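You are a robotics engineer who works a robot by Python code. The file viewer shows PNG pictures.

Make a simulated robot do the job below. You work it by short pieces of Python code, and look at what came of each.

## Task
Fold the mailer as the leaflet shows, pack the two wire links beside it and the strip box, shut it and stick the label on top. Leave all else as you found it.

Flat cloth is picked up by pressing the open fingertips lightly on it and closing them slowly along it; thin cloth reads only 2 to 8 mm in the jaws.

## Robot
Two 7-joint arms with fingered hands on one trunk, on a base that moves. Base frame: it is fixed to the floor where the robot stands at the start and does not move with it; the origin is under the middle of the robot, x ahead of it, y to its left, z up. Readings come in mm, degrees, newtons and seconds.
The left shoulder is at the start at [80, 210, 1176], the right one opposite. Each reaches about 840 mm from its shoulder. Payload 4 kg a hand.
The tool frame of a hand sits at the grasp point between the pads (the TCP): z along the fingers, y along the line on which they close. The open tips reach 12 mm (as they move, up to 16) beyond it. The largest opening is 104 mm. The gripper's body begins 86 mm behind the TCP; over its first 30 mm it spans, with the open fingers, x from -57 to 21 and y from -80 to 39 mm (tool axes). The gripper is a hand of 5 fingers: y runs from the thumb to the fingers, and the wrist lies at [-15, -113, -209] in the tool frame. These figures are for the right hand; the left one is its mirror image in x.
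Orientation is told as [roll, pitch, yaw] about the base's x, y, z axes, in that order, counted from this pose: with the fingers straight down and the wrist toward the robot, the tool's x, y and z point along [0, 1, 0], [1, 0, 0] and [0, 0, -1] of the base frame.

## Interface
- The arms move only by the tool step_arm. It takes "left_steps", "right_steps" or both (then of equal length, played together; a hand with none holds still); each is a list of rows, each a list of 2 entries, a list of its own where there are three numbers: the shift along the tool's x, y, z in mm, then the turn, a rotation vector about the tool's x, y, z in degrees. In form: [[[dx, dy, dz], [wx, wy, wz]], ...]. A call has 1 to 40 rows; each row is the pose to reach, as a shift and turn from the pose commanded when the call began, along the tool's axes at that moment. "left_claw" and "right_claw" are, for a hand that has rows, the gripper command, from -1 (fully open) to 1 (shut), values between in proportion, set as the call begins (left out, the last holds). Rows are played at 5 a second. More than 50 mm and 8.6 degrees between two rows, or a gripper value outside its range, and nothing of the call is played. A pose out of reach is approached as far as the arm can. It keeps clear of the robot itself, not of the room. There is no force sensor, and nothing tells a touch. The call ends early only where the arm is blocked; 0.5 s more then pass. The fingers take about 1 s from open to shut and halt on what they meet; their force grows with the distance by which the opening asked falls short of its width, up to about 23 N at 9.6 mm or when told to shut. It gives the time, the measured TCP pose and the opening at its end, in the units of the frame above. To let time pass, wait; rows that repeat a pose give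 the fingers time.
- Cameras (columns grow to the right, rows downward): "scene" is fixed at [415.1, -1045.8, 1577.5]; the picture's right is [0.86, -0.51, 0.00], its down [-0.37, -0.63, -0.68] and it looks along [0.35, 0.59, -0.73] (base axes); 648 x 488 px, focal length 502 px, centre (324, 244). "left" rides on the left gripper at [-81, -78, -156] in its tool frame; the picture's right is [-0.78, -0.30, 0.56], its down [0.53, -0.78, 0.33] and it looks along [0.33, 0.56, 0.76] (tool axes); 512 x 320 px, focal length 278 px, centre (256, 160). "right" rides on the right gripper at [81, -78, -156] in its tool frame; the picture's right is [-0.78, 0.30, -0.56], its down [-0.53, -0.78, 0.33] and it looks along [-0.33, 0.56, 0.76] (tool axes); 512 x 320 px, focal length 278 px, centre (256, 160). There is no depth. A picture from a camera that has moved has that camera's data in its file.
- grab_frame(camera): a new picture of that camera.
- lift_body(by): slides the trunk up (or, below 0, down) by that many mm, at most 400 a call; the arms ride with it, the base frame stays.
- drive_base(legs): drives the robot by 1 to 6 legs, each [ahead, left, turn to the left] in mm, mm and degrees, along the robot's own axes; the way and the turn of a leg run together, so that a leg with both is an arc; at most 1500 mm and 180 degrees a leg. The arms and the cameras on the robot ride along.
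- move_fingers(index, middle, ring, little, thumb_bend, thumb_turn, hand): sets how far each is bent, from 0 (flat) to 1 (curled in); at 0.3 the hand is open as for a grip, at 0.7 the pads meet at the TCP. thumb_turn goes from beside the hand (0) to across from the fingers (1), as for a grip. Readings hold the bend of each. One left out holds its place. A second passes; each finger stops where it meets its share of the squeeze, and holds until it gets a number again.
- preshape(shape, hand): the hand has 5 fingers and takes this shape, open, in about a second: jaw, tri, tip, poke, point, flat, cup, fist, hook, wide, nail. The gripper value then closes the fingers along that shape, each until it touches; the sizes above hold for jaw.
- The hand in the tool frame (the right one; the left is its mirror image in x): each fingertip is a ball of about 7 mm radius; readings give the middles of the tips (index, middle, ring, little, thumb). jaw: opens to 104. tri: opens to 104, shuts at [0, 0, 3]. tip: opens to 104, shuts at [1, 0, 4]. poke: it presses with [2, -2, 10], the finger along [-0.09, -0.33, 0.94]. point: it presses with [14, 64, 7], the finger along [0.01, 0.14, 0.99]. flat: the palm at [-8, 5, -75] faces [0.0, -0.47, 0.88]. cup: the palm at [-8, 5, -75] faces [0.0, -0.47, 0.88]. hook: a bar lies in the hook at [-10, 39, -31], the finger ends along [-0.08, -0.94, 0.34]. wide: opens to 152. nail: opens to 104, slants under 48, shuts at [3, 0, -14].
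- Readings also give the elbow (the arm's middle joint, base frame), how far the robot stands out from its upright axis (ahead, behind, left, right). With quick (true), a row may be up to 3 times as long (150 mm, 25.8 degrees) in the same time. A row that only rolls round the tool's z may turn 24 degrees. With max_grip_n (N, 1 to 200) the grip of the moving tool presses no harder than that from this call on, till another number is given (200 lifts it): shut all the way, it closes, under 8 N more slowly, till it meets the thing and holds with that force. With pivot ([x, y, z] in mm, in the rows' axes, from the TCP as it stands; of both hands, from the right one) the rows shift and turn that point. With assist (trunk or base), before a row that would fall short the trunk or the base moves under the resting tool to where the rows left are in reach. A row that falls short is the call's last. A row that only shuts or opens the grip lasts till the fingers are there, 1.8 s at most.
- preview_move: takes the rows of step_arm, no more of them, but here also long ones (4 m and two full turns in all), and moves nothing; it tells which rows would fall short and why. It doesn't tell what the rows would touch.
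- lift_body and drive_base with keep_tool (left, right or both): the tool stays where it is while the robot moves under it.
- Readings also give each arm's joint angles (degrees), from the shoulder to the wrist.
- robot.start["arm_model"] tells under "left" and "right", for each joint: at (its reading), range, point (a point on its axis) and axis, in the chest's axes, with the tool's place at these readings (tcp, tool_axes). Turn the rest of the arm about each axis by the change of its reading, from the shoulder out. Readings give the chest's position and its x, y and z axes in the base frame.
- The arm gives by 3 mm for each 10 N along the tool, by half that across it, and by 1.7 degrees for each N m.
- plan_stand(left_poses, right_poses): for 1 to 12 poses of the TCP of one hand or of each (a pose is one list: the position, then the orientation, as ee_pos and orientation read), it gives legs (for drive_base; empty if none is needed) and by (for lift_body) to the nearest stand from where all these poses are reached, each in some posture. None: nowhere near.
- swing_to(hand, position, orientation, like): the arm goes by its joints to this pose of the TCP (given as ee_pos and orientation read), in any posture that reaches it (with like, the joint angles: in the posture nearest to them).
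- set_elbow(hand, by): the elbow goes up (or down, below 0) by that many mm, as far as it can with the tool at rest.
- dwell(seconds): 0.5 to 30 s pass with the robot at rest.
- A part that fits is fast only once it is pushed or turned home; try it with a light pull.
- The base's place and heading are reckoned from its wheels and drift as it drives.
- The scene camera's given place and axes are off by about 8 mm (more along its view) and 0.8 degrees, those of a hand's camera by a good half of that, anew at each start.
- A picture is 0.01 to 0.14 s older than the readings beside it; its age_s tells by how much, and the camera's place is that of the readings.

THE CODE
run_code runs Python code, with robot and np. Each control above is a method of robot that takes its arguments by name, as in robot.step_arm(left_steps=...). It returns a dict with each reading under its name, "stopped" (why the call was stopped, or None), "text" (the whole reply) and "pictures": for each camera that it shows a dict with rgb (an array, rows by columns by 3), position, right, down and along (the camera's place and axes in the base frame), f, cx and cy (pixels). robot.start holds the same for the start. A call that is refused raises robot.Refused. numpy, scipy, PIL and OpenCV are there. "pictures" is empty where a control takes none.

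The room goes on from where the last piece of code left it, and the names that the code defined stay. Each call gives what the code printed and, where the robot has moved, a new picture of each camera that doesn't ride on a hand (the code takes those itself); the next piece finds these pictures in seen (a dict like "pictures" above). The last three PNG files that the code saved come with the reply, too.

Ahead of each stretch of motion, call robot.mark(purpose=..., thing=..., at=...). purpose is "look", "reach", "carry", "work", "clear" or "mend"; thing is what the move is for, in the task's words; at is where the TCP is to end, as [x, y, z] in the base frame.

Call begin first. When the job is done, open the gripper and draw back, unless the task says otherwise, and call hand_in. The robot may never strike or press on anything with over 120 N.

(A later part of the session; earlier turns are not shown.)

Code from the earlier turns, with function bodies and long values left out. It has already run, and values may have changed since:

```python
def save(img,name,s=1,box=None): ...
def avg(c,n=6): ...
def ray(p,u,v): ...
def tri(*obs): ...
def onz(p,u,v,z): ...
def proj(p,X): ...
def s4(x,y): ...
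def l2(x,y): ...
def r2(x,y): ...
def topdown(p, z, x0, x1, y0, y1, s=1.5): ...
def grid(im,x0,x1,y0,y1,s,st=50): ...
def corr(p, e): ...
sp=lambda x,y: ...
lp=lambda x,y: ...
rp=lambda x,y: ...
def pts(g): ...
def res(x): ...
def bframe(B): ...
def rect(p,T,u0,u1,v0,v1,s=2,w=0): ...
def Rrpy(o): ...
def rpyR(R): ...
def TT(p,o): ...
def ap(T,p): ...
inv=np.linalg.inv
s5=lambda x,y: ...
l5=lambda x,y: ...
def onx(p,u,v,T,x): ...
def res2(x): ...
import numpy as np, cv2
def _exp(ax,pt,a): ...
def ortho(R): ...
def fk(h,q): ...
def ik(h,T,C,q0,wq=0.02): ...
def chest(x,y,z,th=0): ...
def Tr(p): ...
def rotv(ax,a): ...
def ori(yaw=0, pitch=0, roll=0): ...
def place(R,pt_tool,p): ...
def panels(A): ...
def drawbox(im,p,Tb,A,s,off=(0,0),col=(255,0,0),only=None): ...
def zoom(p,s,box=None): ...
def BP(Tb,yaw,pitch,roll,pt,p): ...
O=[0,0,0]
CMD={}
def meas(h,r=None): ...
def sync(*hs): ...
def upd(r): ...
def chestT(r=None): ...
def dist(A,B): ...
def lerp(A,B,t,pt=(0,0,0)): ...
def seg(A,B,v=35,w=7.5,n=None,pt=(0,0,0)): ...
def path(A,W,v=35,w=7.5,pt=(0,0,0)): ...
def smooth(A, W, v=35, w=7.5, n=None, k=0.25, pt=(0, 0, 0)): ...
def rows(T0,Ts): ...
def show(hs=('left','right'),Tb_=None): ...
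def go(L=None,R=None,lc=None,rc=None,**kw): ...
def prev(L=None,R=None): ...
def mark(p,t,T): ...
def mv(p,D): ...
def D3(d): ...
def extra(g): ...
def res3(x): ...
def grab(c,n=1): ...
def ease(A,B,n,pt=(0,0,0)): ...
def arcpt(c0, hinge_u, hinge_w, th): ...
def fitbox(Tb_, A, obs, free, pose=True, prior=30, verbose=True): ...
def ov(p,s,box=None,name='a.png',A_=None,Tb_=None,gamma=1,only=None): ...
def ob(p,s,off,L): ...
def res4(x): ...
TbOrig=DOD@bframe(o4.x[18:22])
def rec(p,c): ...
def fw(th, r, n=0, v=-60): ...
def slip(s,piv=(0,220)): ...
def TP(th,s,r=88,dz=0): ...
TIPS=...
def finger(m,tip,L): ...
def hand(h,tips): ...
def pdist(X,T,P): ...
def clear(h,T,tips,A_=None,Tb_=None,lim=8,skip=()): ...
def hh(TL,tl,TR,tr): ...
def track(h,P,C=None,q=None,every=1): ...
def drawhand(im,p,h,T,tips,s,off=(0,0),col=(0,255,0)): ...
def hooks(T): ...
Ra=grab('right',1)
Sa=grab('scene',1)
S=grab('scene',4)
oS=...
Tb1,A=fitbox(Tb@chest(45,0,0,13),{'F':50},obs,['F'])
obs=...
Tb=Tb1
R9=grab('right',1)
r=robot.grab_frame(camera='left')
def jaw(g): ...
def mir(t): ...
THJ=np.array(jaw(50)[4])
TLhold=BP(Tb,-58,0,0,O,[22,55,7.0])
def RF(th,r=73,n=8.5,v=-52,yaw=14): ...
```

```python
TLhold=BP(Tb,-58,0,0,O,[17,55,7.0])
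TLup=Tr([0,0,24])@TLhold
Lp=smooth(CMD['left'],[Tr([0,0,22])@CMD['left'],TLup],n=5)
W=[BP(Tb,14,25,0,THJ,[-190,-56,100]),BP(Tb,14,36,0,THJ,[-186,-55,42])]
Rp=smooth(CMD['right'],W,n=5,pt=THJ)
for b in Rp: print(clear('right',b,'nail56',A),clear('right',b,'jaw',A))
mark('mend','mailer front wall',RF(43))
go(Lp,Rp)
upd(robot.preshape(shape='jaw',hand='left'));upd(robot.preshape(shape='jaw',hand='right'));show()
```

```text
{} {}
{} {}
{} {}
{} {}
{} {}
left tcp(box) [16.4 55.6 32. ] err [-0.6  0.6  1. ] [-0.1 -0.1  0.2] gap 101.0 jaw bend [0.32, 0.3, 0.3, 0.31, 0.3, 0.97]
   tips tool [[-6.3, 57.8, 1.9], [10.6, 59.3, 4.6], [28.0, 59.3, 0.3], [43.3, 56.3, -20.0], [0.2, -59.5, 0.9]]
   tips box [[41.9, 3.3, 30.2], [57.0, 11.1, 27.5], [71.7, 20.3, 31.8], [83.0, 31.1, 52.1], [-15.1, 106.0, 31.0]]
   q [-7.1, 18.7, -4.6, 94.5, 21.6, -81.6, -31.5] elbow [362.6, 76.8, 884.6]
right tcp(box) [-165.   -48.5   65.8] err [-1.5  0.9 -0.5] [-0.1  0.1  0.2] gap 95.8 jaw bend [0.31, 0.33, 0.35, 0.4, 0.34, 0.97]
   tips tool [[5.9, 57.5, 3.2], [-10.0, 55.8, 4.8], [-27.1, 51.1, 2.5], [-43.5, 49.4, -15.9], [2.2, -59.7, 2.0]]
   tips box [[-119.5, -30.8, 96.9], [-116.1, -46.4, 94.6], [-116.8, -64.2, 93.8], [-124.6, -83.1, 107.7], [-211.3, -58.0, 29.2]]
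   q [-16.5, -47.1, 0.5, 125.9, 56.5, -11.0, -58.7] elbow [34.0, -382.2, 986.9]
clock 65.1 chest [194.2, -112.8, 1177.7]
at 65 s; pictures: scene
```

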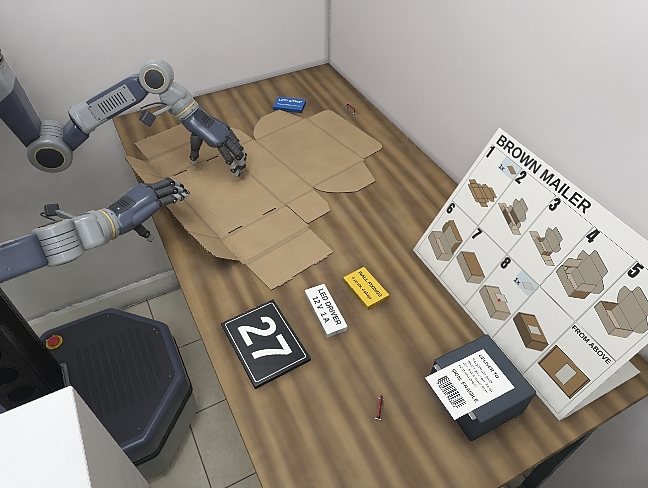

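```python
TLhold=BP(Tb,-58,0,0,O,[17,55,6.0])
pre=seg(CMD['right'],RF(33),n=4)
mark('work','mailer front wall',RF(88))
go(ease(CMD['left'],TLhold,4),pre+[RF(th) for th in(42,53,65,77,88)],rc=1-2*50/104);show()
Ra=grab('right',1);ov(Ra,2.5,None,'a.png',{'F':88},only=['F','base','B','lid'])
S=grab('scene',1);ov(S,4,(100,90,430,330),'c.png',{'F':88})
```

```text
left tcp(box) [18.4 54.1 13.1] err [ 1.4 -0.9  7.1] [-0.8 -1.   0.3] gap 92.9 jaw bend [0.32, 0.29, 0.3, 0.31, 0.37, 0.97]
   tips tool [[-6.3, 57.8, 1.9], [11.6, 60.9, 4.0], [26.8, 60.2, -0.1], [43.3, 56.3, -20.0], [-0.1, -58.2, 1.1]]
   tips box [[44.0, 1.8, 12.4], [60.8, 8.8, 10.5], [73.2, 17.5, 14.6], [84.7, 29.9, 34.6], [-12.7, 103.2, 10.8]]
   q [-7.0, 16.7, -4.6, 92.5, 22.1, -76.8, -33.2] elbow [350.1, 81.8, 882.7]
right tcp(box) [-69.4 -44.9  86.1] err [-1.8 -0.4 -1.1] [-0.2  0.1 -0.1] gap 52.9 jaw bend [0.51, 0.51, 0.51, 0.51, 0.49, 1.0]
   tips tool [[6.0, 32.0, 4.6], [-11.2, 31.5, 2.8], [-27.1, 31.8, 0.0], [-41.3, 34.4, -11.4], [-1.3, -36.7, 2.9]]
   tips box [[-39.6, -31.4, 88.7], [-36.3, -48.3, 90.4], [-32.8, -63.8, 93.2], [-29.4, -77.6, 105.0], [-103.2, -54.7, 75.1]]
   q [19.1, -3.0, -36.0, 122.7, 5.5, -71.0, -8.9] elbow [228.1, -325.7, 877.7]
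clock 68.1 chest [192.7, -113.1, 1176.1]
at 70 s; pictures: scene, a.png, c.png
```

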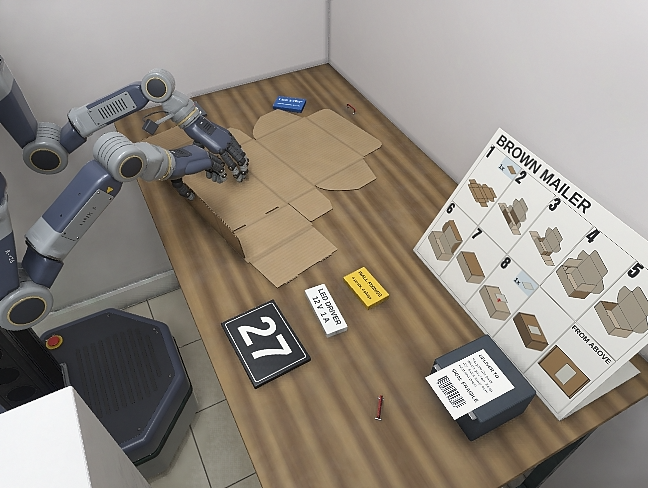

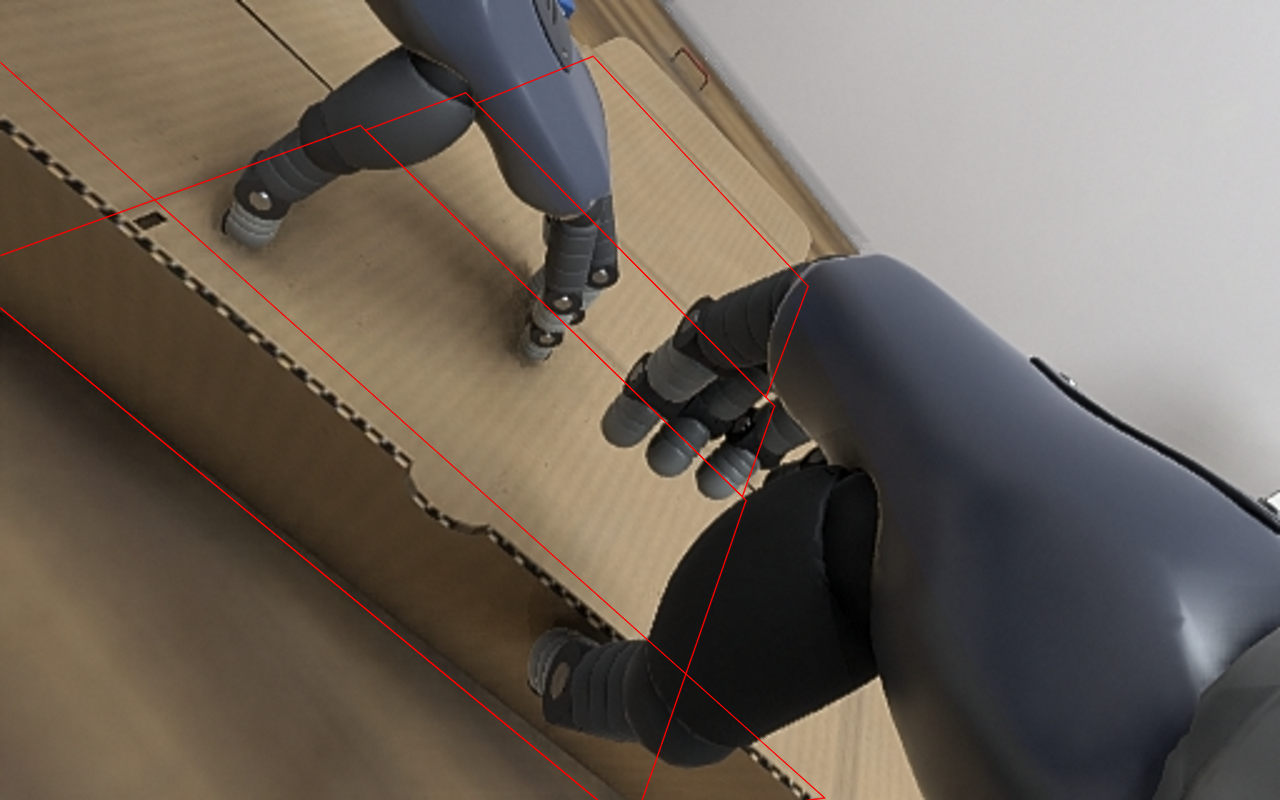

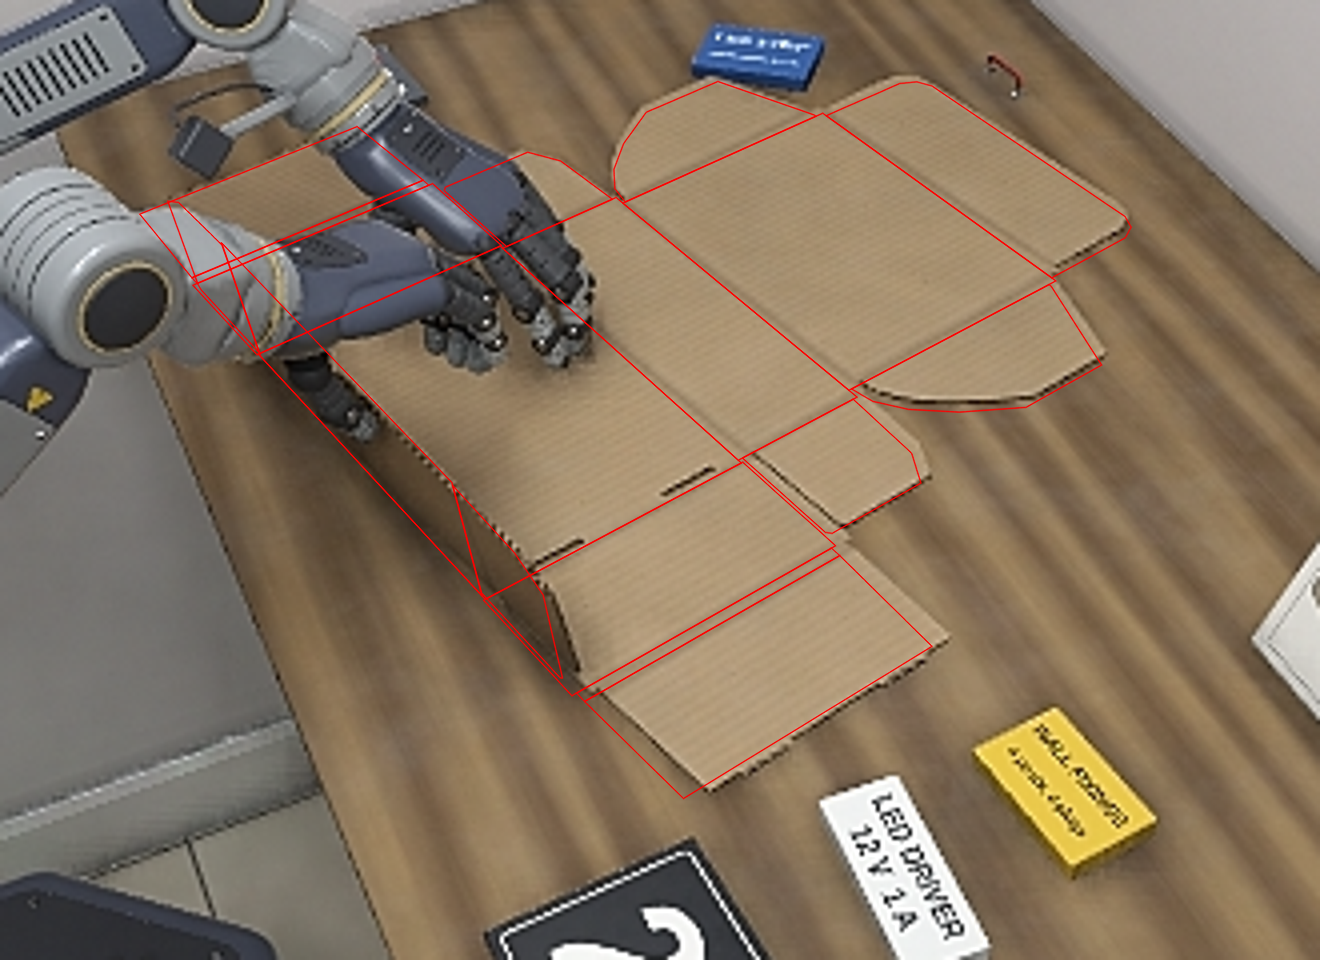

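```python
Tb=Tb@chest(4,0.5,0,1.3)
THJ=np.array([-1.3,-36.7,2.9])
F_=[RF(th,r=72) for th in(92,102,112,120,125)]
mark('work','mailer front wall',F_[-1])
go(None,F_);show()
Ra=grab('right',1);ov(Ra,2.5,None,'a.png',{'F':125},only=['F','base','B','lid'])
S=grab('scene',1);ov(S,4,(100,90,430,330),'c.png',{'F':125})
```

```text
left tcp(box) [15.3 54.2 13.7] err [1.1 0.  7.7] [-1.  -1.1  0.1] gap 92.3 jaw bend [0.32, 0.31, 0.3, 0.31, 0.37, 0.98]
   tips tool [[-6.3, 57.8, 1.9], [10.6, 58.0, 5.1], [26.8, 60.2, -0.1], [43.3, 56.3, -20.0], [0.1, -56.1, 2.0]]
   tips box [[39.5, 1.3, 13.2], [54.2, 9.7, 10.1], [69.1, 16.2, 15.5], [80.9, 28.4, 35.4], [-13.3, 102.4, 10.3]]
   q [-7.0, 16.6, -4.6, 92.5, 22.3, -76.6, -33.4] elbow [350.1, 81.8, 882.7]
right tcp(box) [-20.2 -41.2  70. ] err [-3.3  0.7  1.9] [-0.4  0.2 -0.2] gap 51.1 jaw bend [0.51, 0.51, 0.51, 0.51, 0.5, 1.0]
   tips tool [[6.0, 32.0, 4.6], [-11.2, 31.5, 2.8], [-27.1, 31.8, 0.0], [-41.3, 34.4, -11.4], [1.2, -34.9, 2.2]]
   tips box [[9.4, -27.7, 65.2], [13.1, -44.6, 67.1], [17.1, -59.9, 70.0], [23.1, -73.0, 81.4], [-54.4, -48.3, 68.0]]
   q [12.5, 21.1, -37.0, 104.2, 12.3, -83.8, 2.8] elbow [348.2, -362.3, 890.5]
clock 71.7 chest [192.9, -113.0, 1176.1]
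at 73 s; pictures: scene, a.png, c.png
```

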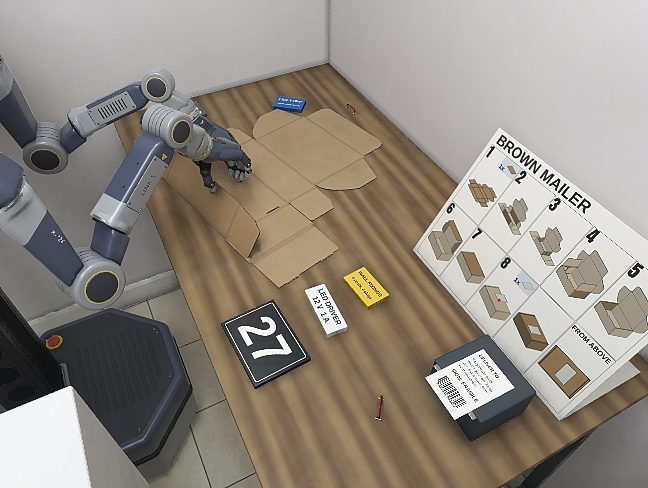

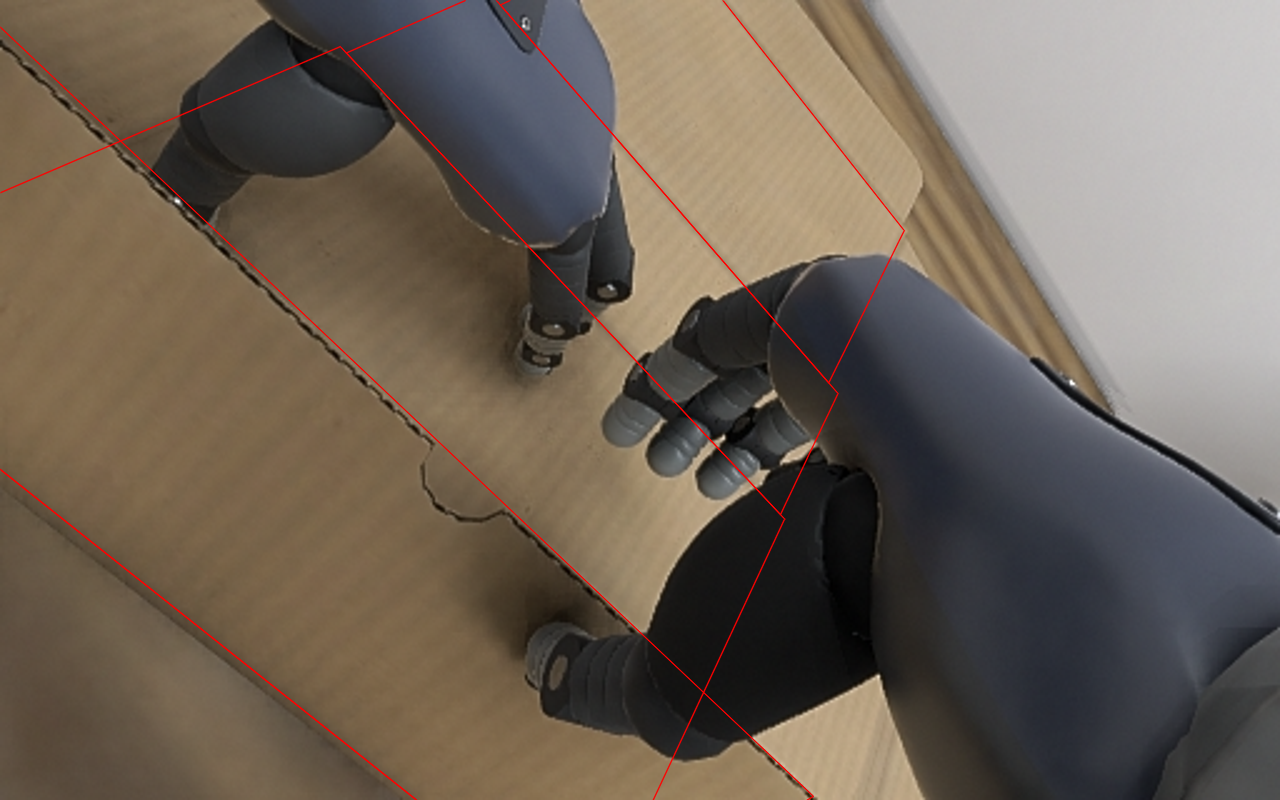

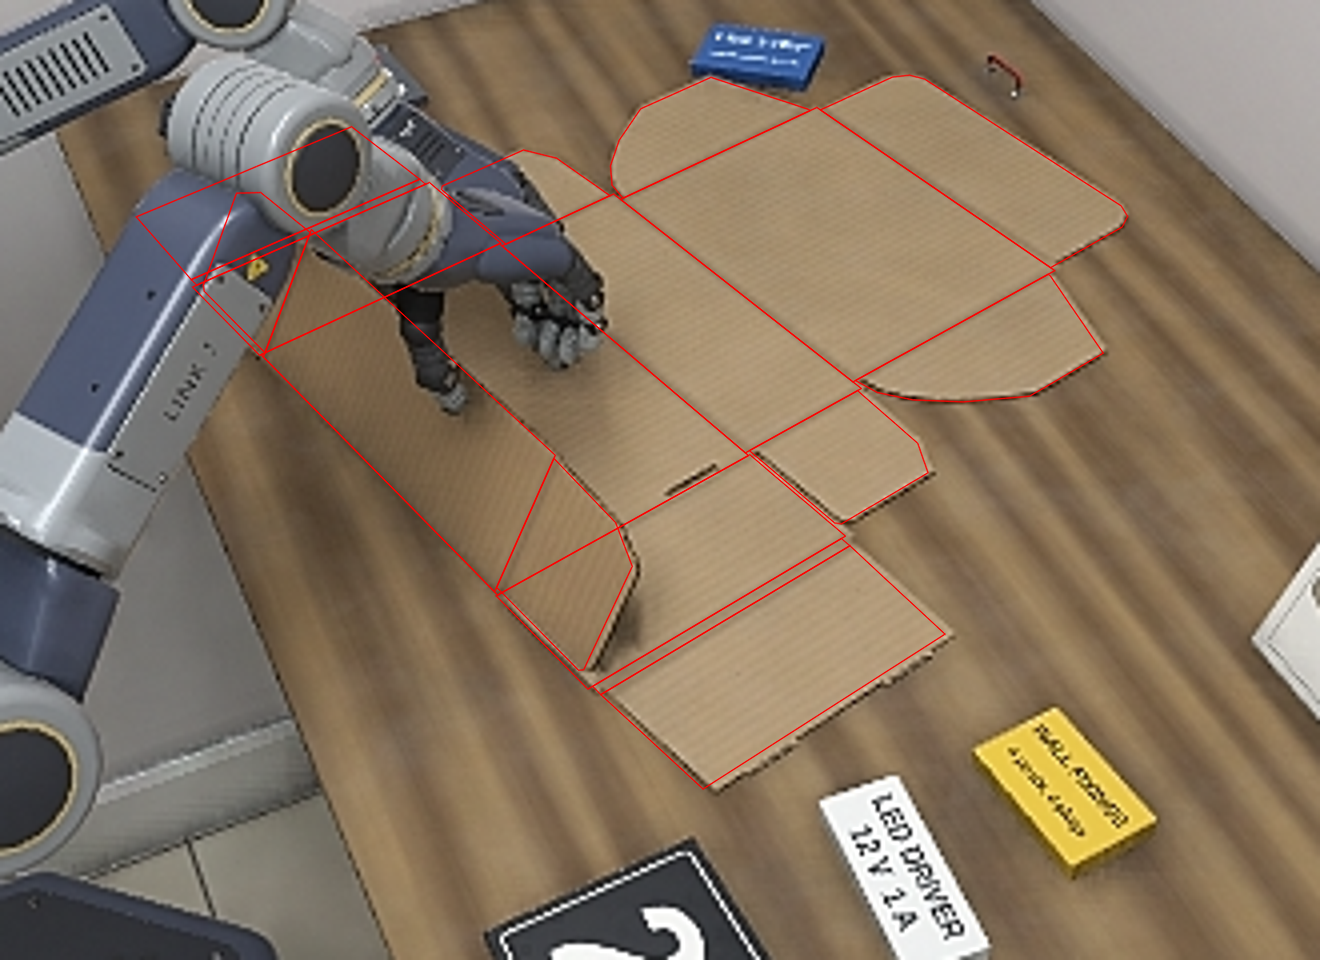

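```python
fitbox(Tb,{'F':120},[(Ra,'F',(-174.2,11.1),432/2.5,447/2.5),(Ra,'F',(-174.2,-11.1),507/2.5,512/2.5)],['F'],pose=False)
THJ=np.array([0,-33.5,3])
TRc=BP(Tb,0,6,0,O,[-86.5,-50,66])
Rp=[RF(112),RF(98),lerp(RF(85),TRc,0.5),TRc]
go(None,Rp);show()
Ra=grab('right',1);ov(Ra,2.5,None,'a.png',{'F':90},only=['F','base','B','lid'])
S=grab('scene',1);ov(S,4,(100,90,430,330),'c.png',{'F':90})
```

```text
shift [0. 0. 0.] {'F': 120.8} res [-6.1 -2.1 -6.9 -0.8]
left tcp(box) [16.5 54.8 13.1] err [2.3 0.6 7.1] [-0.8 -1.   0.4] gap 91.0 jaw bend [0.32, 0.3, 0.3, 0.31, 0.38, 0.97]
   tips tool [[-6.3, 57.8, 1.9], [11.1, 59.2, 4.2], [26.8, 60.2, -0.1], [43.3, 56.3, -20.0], [-0.8, -55.1, 2.2]]
   tips box [[41.0, 2.1, 12.4], [56.7, 9.8, 10.2], [70.5, 17.1, 14.6], [82.3, 29.3, 34.6], [-12.6, 101.5, 9.7]]
   q [-7.1, 16.6, -4.6, 92.5, 22.1, -76.8, -33.2] elbow [350.1, 81.8, 882.7]
right tcp(box) [-87.2 -47.1  66.1] err [-0.7  2.9  0.1] [-0.3 -0.2 -0.1] gap 49.5 jaw bend [0.51, 0.51, 0.51, 0.51, 0.52, 1.0]
   tips tool [[6.0, 32.0, 4.6], [-11.2, 31.5, 2.8], [-27.1, 31.8, 0.0], [-41.3, 34.4, -11.4], [0.0, -33.5, 2.9]]
   tips box [[-54.9, -41.1, 65.0], [-55.7, -58.3, 66.8], [-55.7, -74.2, 69.7], [-54.4, -88.4, 81.4], [-120.2, -47.0, 59.6]]
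   q [15.1, -2.0, -39.6, 121.0, -9.4, -76.9, 9.8] elbow [231.9, -327.3, 879.8]
clock 77.5 chest [192.8, -112.6, 1176.1]
at 79 s; pictures: scene, a.png, c.png
```

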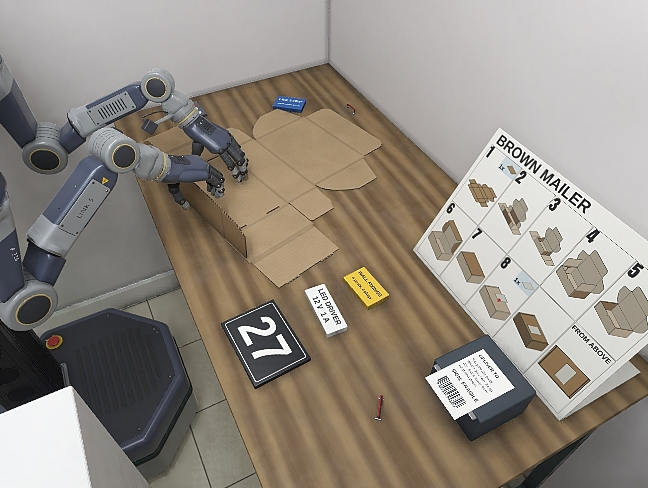

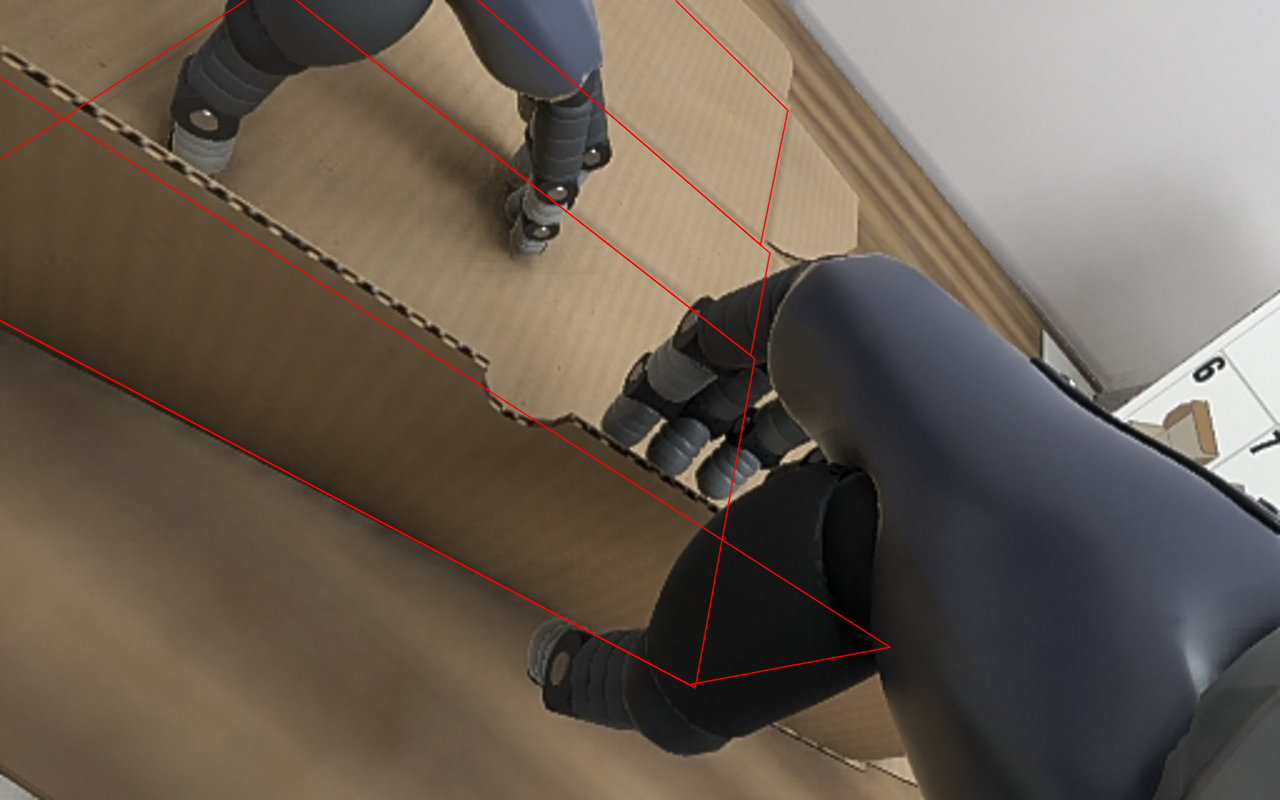

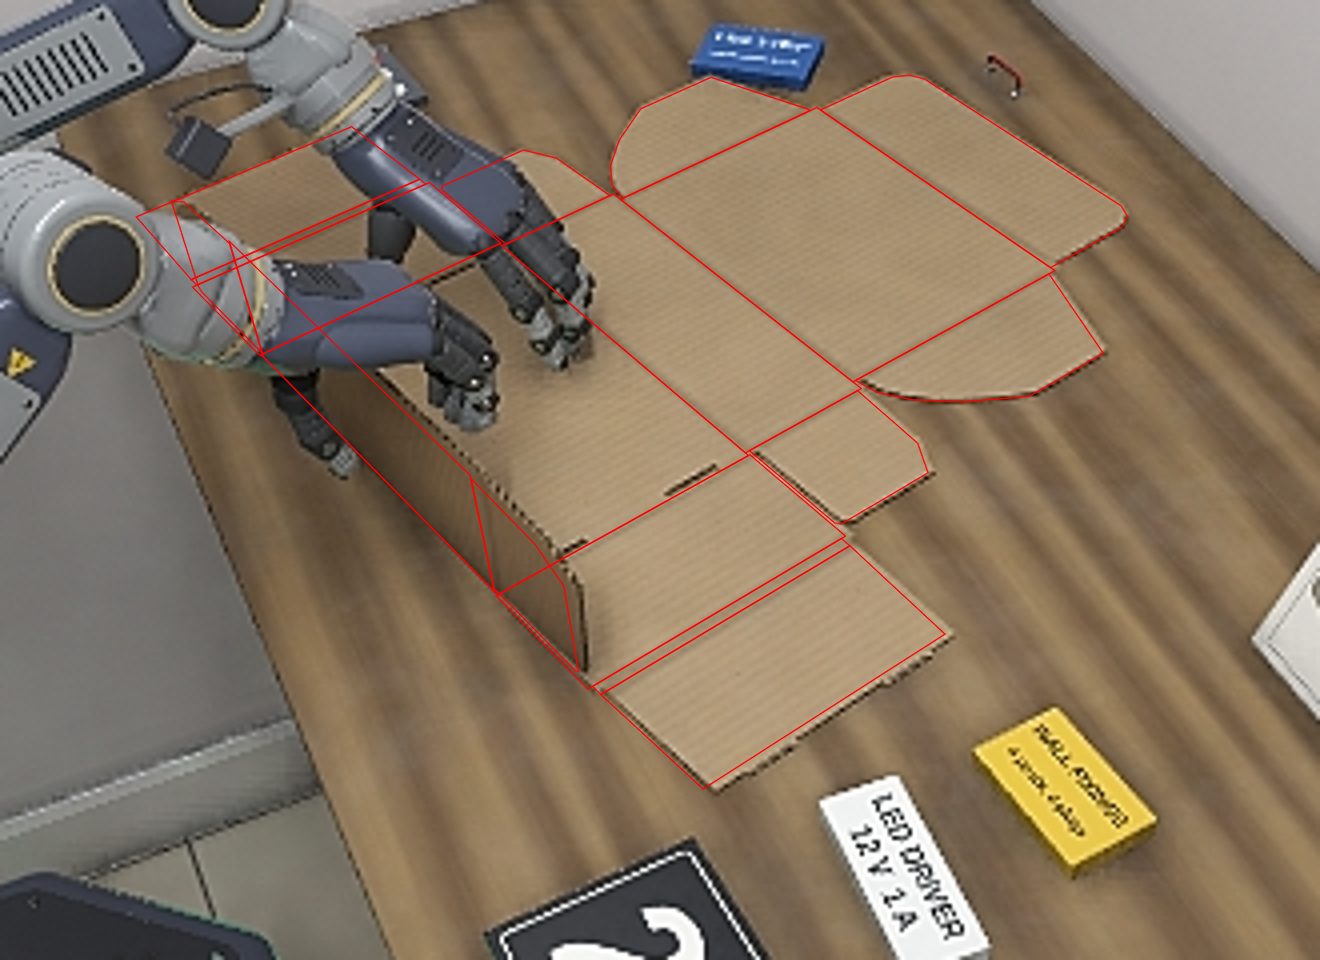

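```python
Rb=grab('right',1);S=grab('scene',2)
obs=ob(S,4,(100,90),[('base',(45.7,-127),691,480),('iR',(-80,-313.6),715,790),('iR',(80,-313.6),952,634),('dR',(310,-201),1104,351),('dL',(310,201),712,77)])
obs+=[(S,'eFR',(-157,-212),100+583/4,90+586/4),(Ra,'F',(-174.2,11.1),487/2.5,362/2.5),(Ra,'F',(-174.2,-11.1),573/2.5,420/2.5)]
Tb,A=fitbox(Tb,{'F':95},obs,['F']);print(inv(TbOrig)@Tb)
ov(Rb,2.5,None,'a.png',A,only=['F','base','B','lid'])
ov(S,8,(190,170,320,290),'c.png',A)
Lb=grab('left',1);ov(Lb,2.5,None,'b.png',A)
```

```text
shift [-0.1  -4.2   0.56] {'F': 94.0} res [ 0.1  0.5  0.2  0.   0.2  0.2  0.7  0.  -0.6  0.1 -0.5 -0.1  0.6  0.9 -1.  -1.2]
[[  0.97  -0.24   0.   -44.55]
 [  0.24   0.97   0.    15.46]
 [  0.     0.     1.     0.  ]
 [  0.     0.     0.     1.  ]]
at 84 s; pictures: a.png, c.png, b.png
```

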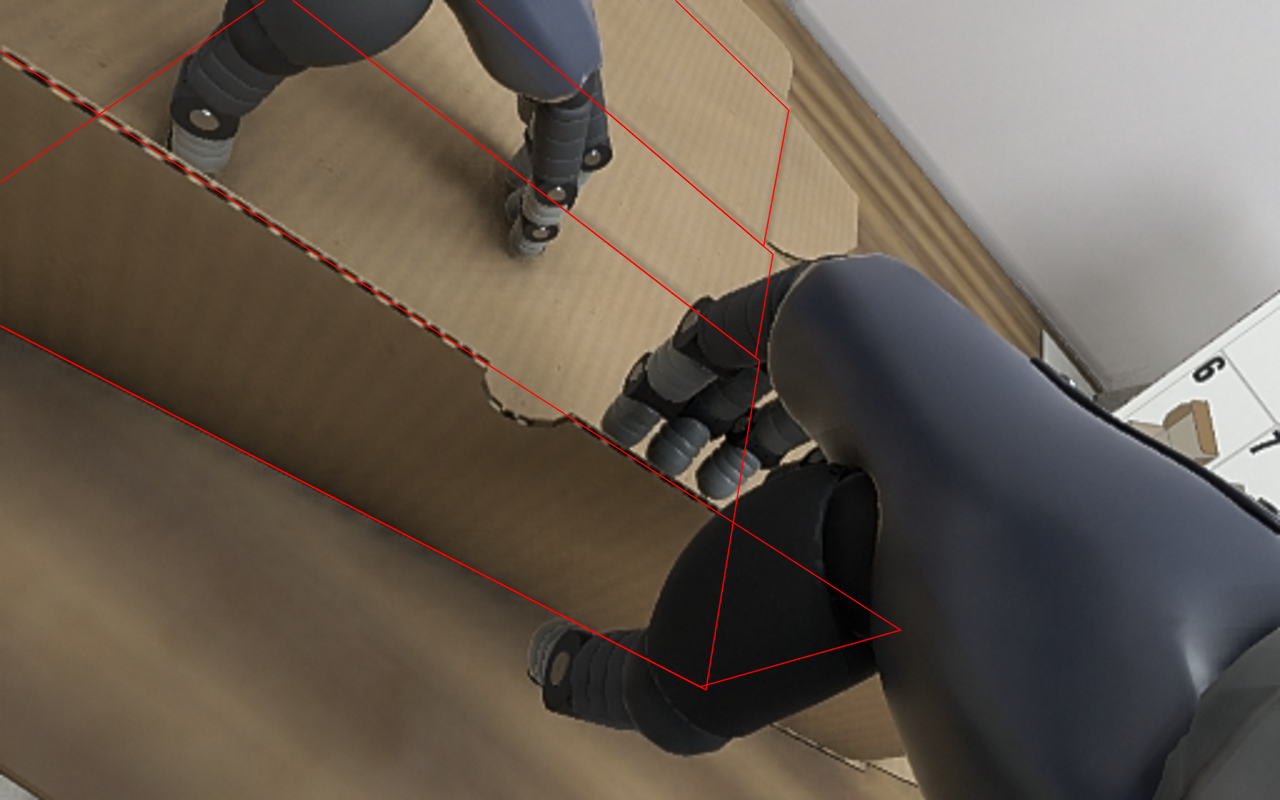

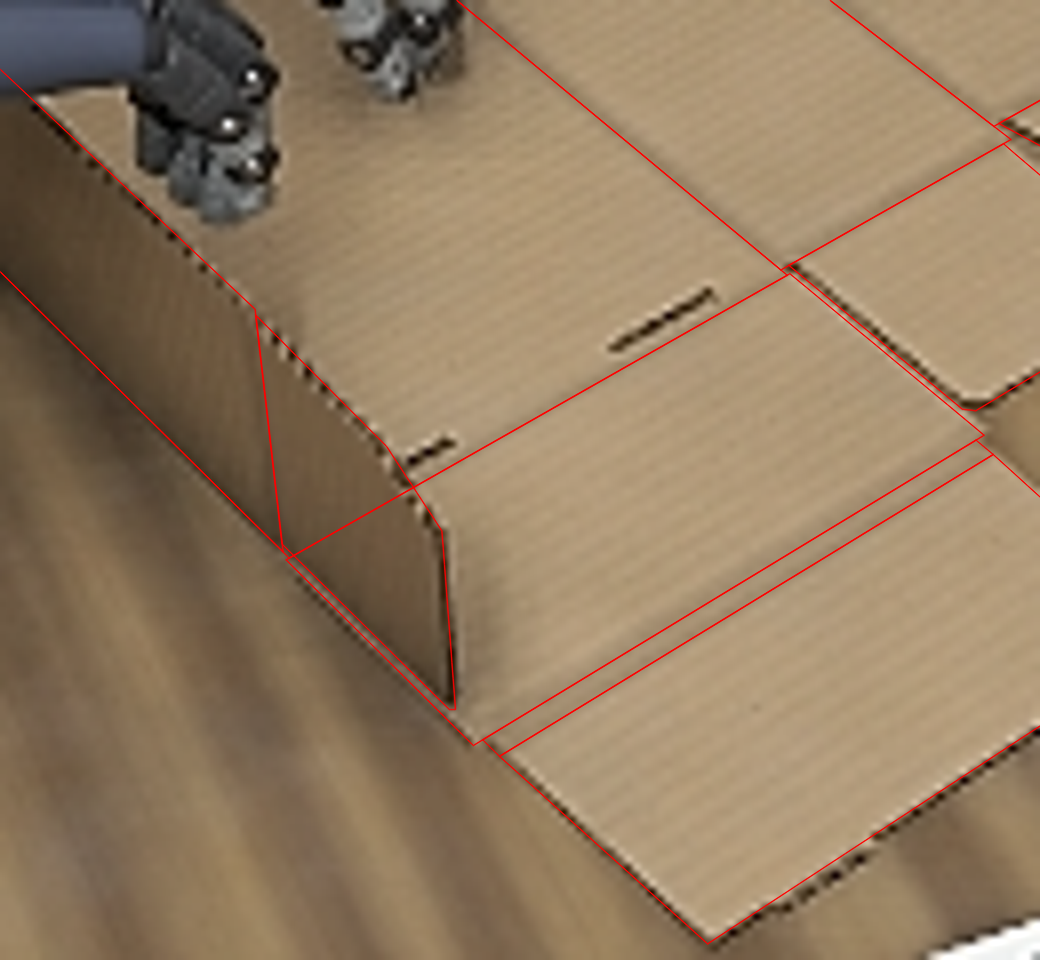

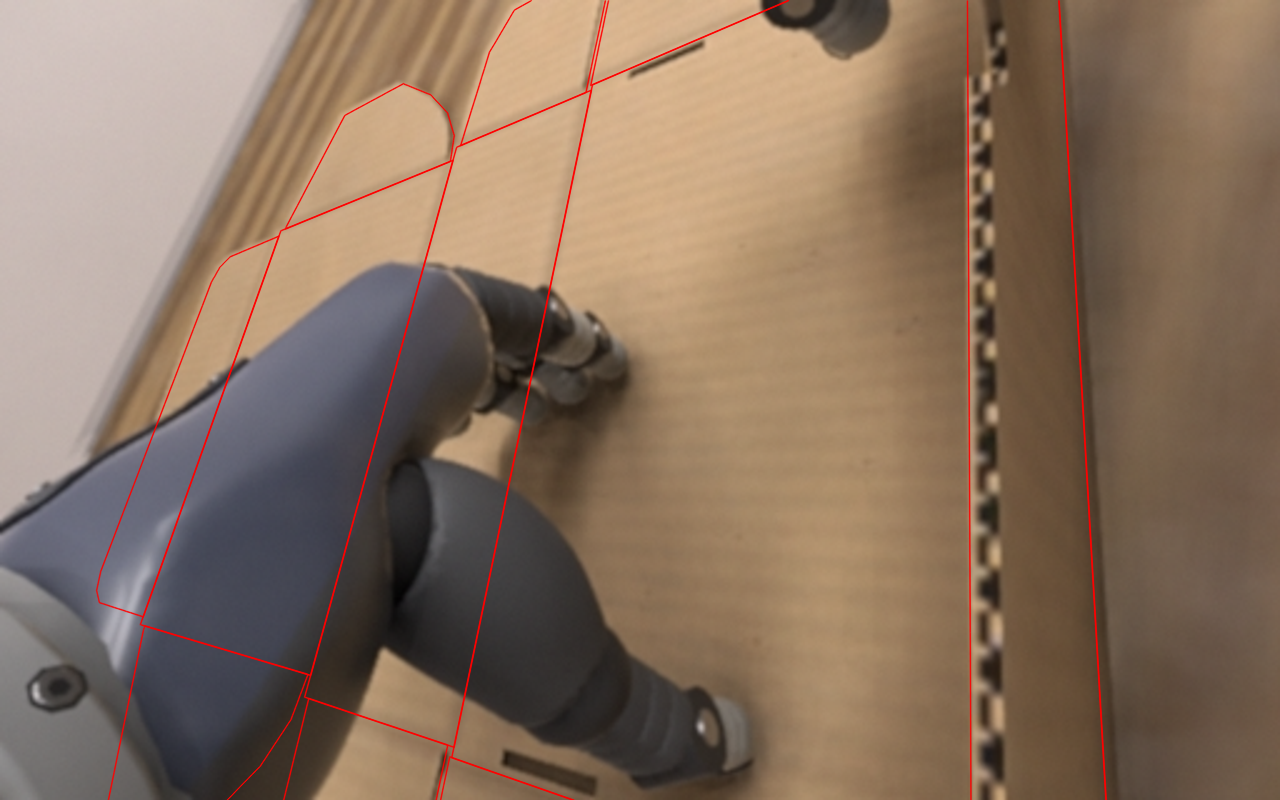

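```python
MID=np.array([-11.2,31.5,2.8])
HG=np.array([-87.8,0,2.0])
def RB(th): return BP(Tb,0,np.interp(th,[60,95],[14,6]),0,MID,fw(th,66,-8.5,-57))
TRc=BP(Tb,0,4,0,O,[-88.5,-44,64])
Rp=[RB(95),RB(82),RB(70),RB(62),RB(61),RB(72),RB(88),TRc]
mark('work','mailer front wall',TRc)
go(None,Rp[:5]);Lb=grab('left',1);Ra=grab('right',1);show(['right'])
go(None,Rp[5:]);show(['right'])
ov(Ra,2,None,'c.png',{'F':61},only=['F','base'])
Rb=grab('right',1);ov(Rb,2.5,None,'a.png',{'F':88},only=['F','base','B','lid'])
Lb=grab('left',1);ov(Lb,2.5,None,'b.png',{'F':88},only=['F','base','B','lid'])
```

```text
right tcp(box) [-145.4  -42.2   59.2] err [-1.8  3.6  0.1] [-0.   0.3  0.2] gap 50.6 jaw bend [0.5, 0.5, 0.51, 0.51, 0.52, 1.0]
   tips tool [[5.8, 32.8, 4.7], [-10.9, 32.5, 3.5], [-27.1, 31.8, 0.0], [-41.3, 34.4, -11.4], [0.0, -33.5, 2.9]]
   tips box [[-112.5, -36.3, 62.3], [-113.0, -53.0, 63.4], [-114.4, -69.2, 66.6], [-114.5, -83.4, 78.3], [-177.3, -42.3, 48.6]]
   q [14.2, -28.9, -31.2, 130.2, -11.4, -54.1, -4.5] elbow [104.6, -289.2, 921.0]
clock 85.8 chest [192.7, -113.2, 1176.7]
right tcp(box) [-90.5 -41.   63.6] err [-2.   3.  -0.4] [0.1 0.1 0.1] gap 49.1 jaw bend [0.51, 0.51, 0.51, 0.51, 0.52, 1.0]
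   tips tool [[5.7, 31.9, 4.2], [-11.3, 32.5, 3.4], [-27.1, 31.8, 0.0], [-41.3, 34.4, -11.4], [0.0, -33.5, 2.9]]
   tips box [[-58.4, -35.2, 61.6], [-57.8, -52.2, 62.4], [-58.7, -68.0, 65.7], [-56.9, -82.2, 77.2], [-123.8, -41.0, 58.4]]
   q [18.2, -0.1, -43.0, 120.5, -7.5, -80.1, 9.7] elbow [240.5, -334.2, 874.6]
clock 87.0 chest [192.6, -113.2, 1176.7]
at 89 s; pictures: scene, c.png, a.png, b.png
```

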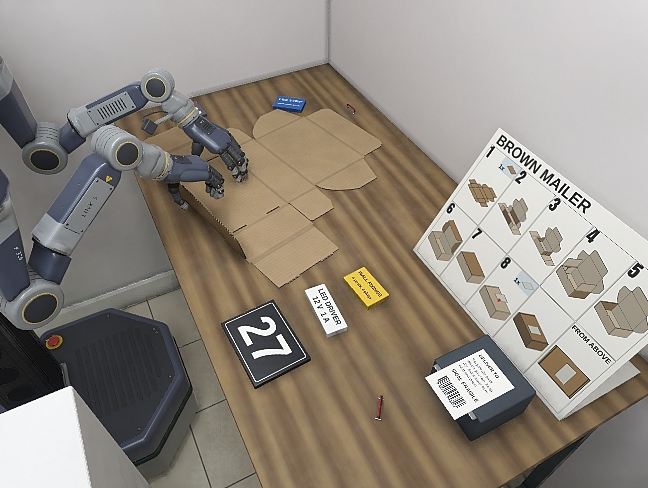

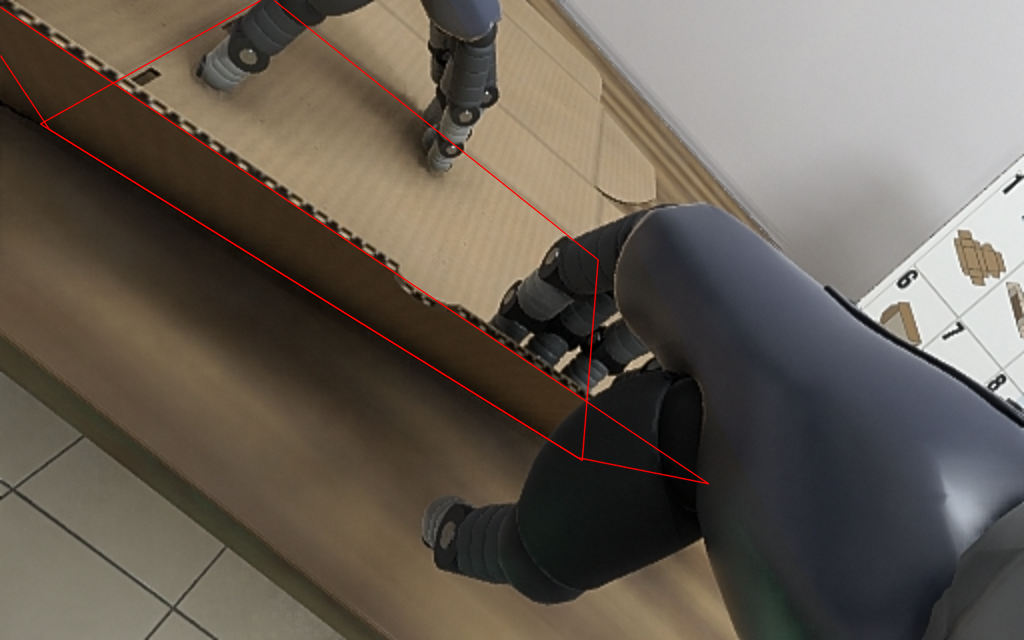

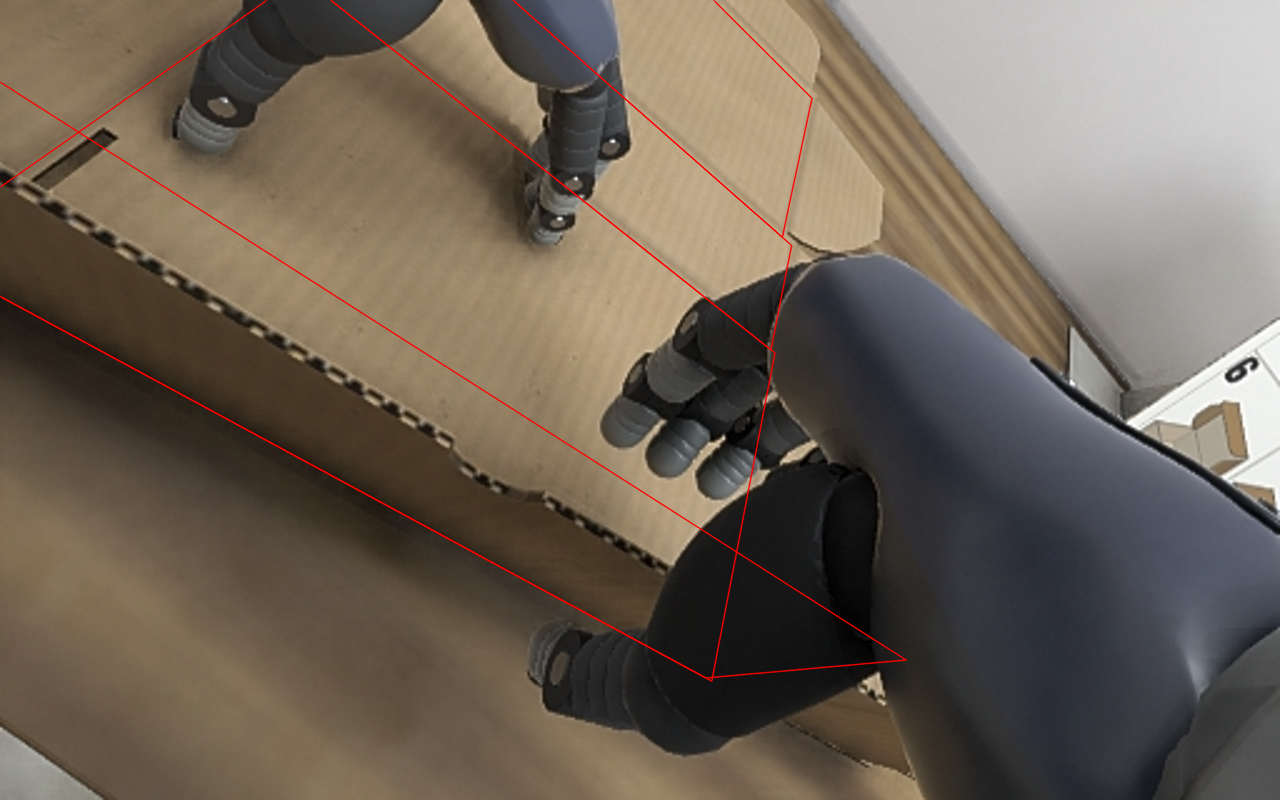

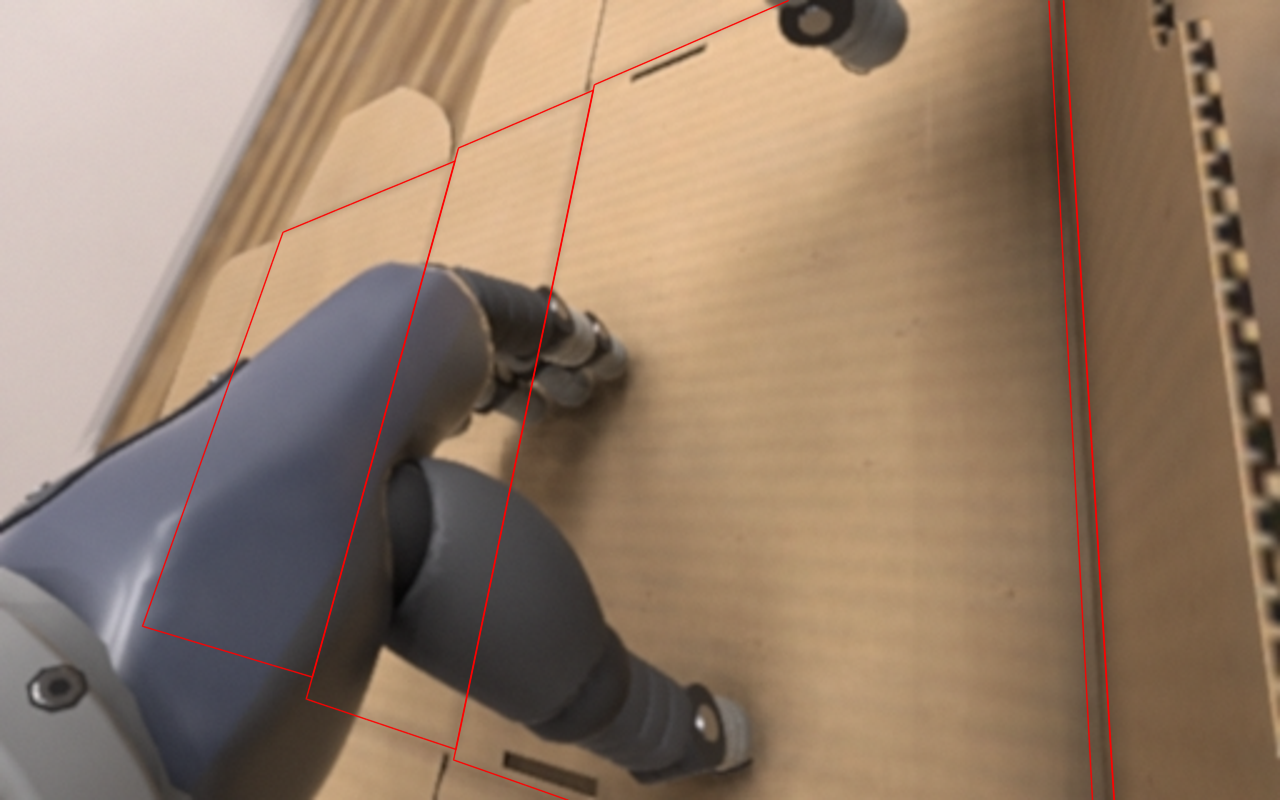

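```python
fitbox(Tb,{'F':77},[(Rb,'F',(-174.2,11.1),452/2.5,443/2.5,-1.4),(Rb,'F',(-174.2,-11.1),543/2.5,497/2.5,-1.4),(Lb,'F',(-174.2,11.1),1197/2.5,22/2.5,-1.4)],['F'],pose=False)
Tnew=Tb.copy();Tb=Tnew@inv(chest(-0.1,-4.2,0,0.56));HG=np.array([-86.5,0,1.3]);THJ=np.array([-1.3,-36.7,2.9])
Rp=[RF(th,r=72) for th in(80,93,105,114,119.3)]
back=[RF(th,r=72) for th in(108,95)]
Tb=Tnew
go(None,Rp);show(['right'])
go(None,back+[lerp(back[-1],TRc,.6),TRc]);show(['right'])
Rb=grab('right',1);ov(Rb,2.5,None,'a.png',{'F':88},only=['F','base','B','lid'])
Lb=grab('left',1);ov(Lb,2.5,None,'b.png',{'F':88},only=['F','base','B','lid'])
```

```text
shift [0. 0. 0.] {'F': 79.5} res [-1.   0.4 -1.2  0.3 -1.1 -1.6]
Traceback (most recent call last):
  File "code42", line 7, in <module>
    go(None,Rp);show(['right'])
    ~~^^^^^^^^^
Refused: row 1 steps farther than a row can; nothing moved
at 91 s; pictures: scene
```

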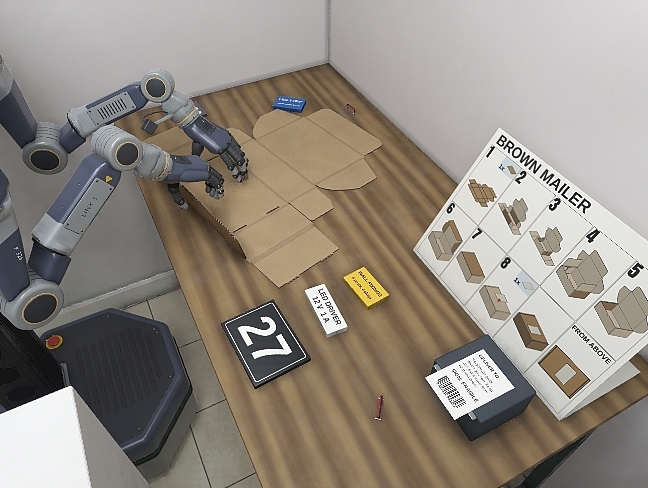

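```python
_go=go
def go(L=None,R=None,**kw):
    n=max(len(L or []),len(R or []));P={h:[CMD[h]]+list(X)+[X[-1]]*(n-len(X)) for h,X in(('left',L),('right',R)) if X};Q={h:[] for h in P}
    for i in range(n):
        k=max(max(int(np.ceil(max(d/48,a/8.3))),1) for d,a in[dist(P[h][i],P[h][i+1]) for h in P])
        for h in P: Q[h]+=seg(P[h][i],P[h][i+1],n=k)
    return _go(Q.get('left'),Q.get('right'),**kw)
Told=Tb@inv(chest(-0.1,-4.2,0,0.56))
RF2=lambda th: BP(Told,0,np.interp(th,[80,120],[5,1]),0,THJ,fw(th,72,8.5,-50))
go(None,[RF2(th) for th in(82,95,106,114,119.3)]);show(['right'])
go(None,[RF2(108),RF2(95),lerp(RF2(95),TRc,.6),TRc]);show(['right'])
Rb=grab('right',1);ov(Rb,2.5,None,'a.png',{'F':88},only=['F','base','B','lid'])
Lb=grab('left',1);ov(Lb,2.5,None,'b.png',{'F':88},only=['F','base','B','lid'])
```

```text
right tcp(box) [-24.  -42.6  71.6] err [-1.6  1.6 -0.2] [ 0.2 -0.1 -0. ] gap 51.1 jaw bend [0.51, 0.51, 0.51, 0.51, 0.5, 1.0]
   tips tool [[5.7, 31.9, 4.2], [-11.3, 32.5, 3.4], [-27.1, 31.8, 0.0], [-41.3, 34.4, -11.4], [-0.3, -34.5, 3.2]]
   tips box [[8.1, -37.2, 68.1], [8.5, -54.3, 68.8], [7.6, -70.1, 72.2], [9.8, -84.3, 83.6], [-58.4, -42.6, 67.7]]
   q [13.1, 19.5, -41.7, 106.9, 1.6, -84.7, 18.8] elbow [341.7, -363.2, 889.3]
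clock 94.8 chest [192.7, -113.4, 1176.7]
right tcp(box) [-89.8 -42.3  65.3] err [-1.3  1.7  1.3] [-0.1  0.  -0.1] gap 48.0 jaw bend [0.51, 0.51, 0.51, 0.51, 0.53, 1.0]
   tips tool [[5.7, 31.9, 4.2], [-11.3, 32.5, 3.4], [-27.1, 31.8, 0.0], [-41.3, 34.4, -11.4], [-0.7, -31.3, 2.7]]
   tips box [[-57.6, -36.7, 63.3], [-57.1, -53.7, 64.2], [-58.1, -69.4, 67.6], [-56.3, -83.6, 79.1], [-120.8, -43.0, 60.4]]
   q [17.8, 0.1, -42.4, 120.5, -7.5, -80.2, 9.7] elbow [243.4, -335.7, 874.1]
clock 96.4 chest [192.7, -113.4, 1176.7]
at 98 s; pictures: scene, a.png, b.png
```

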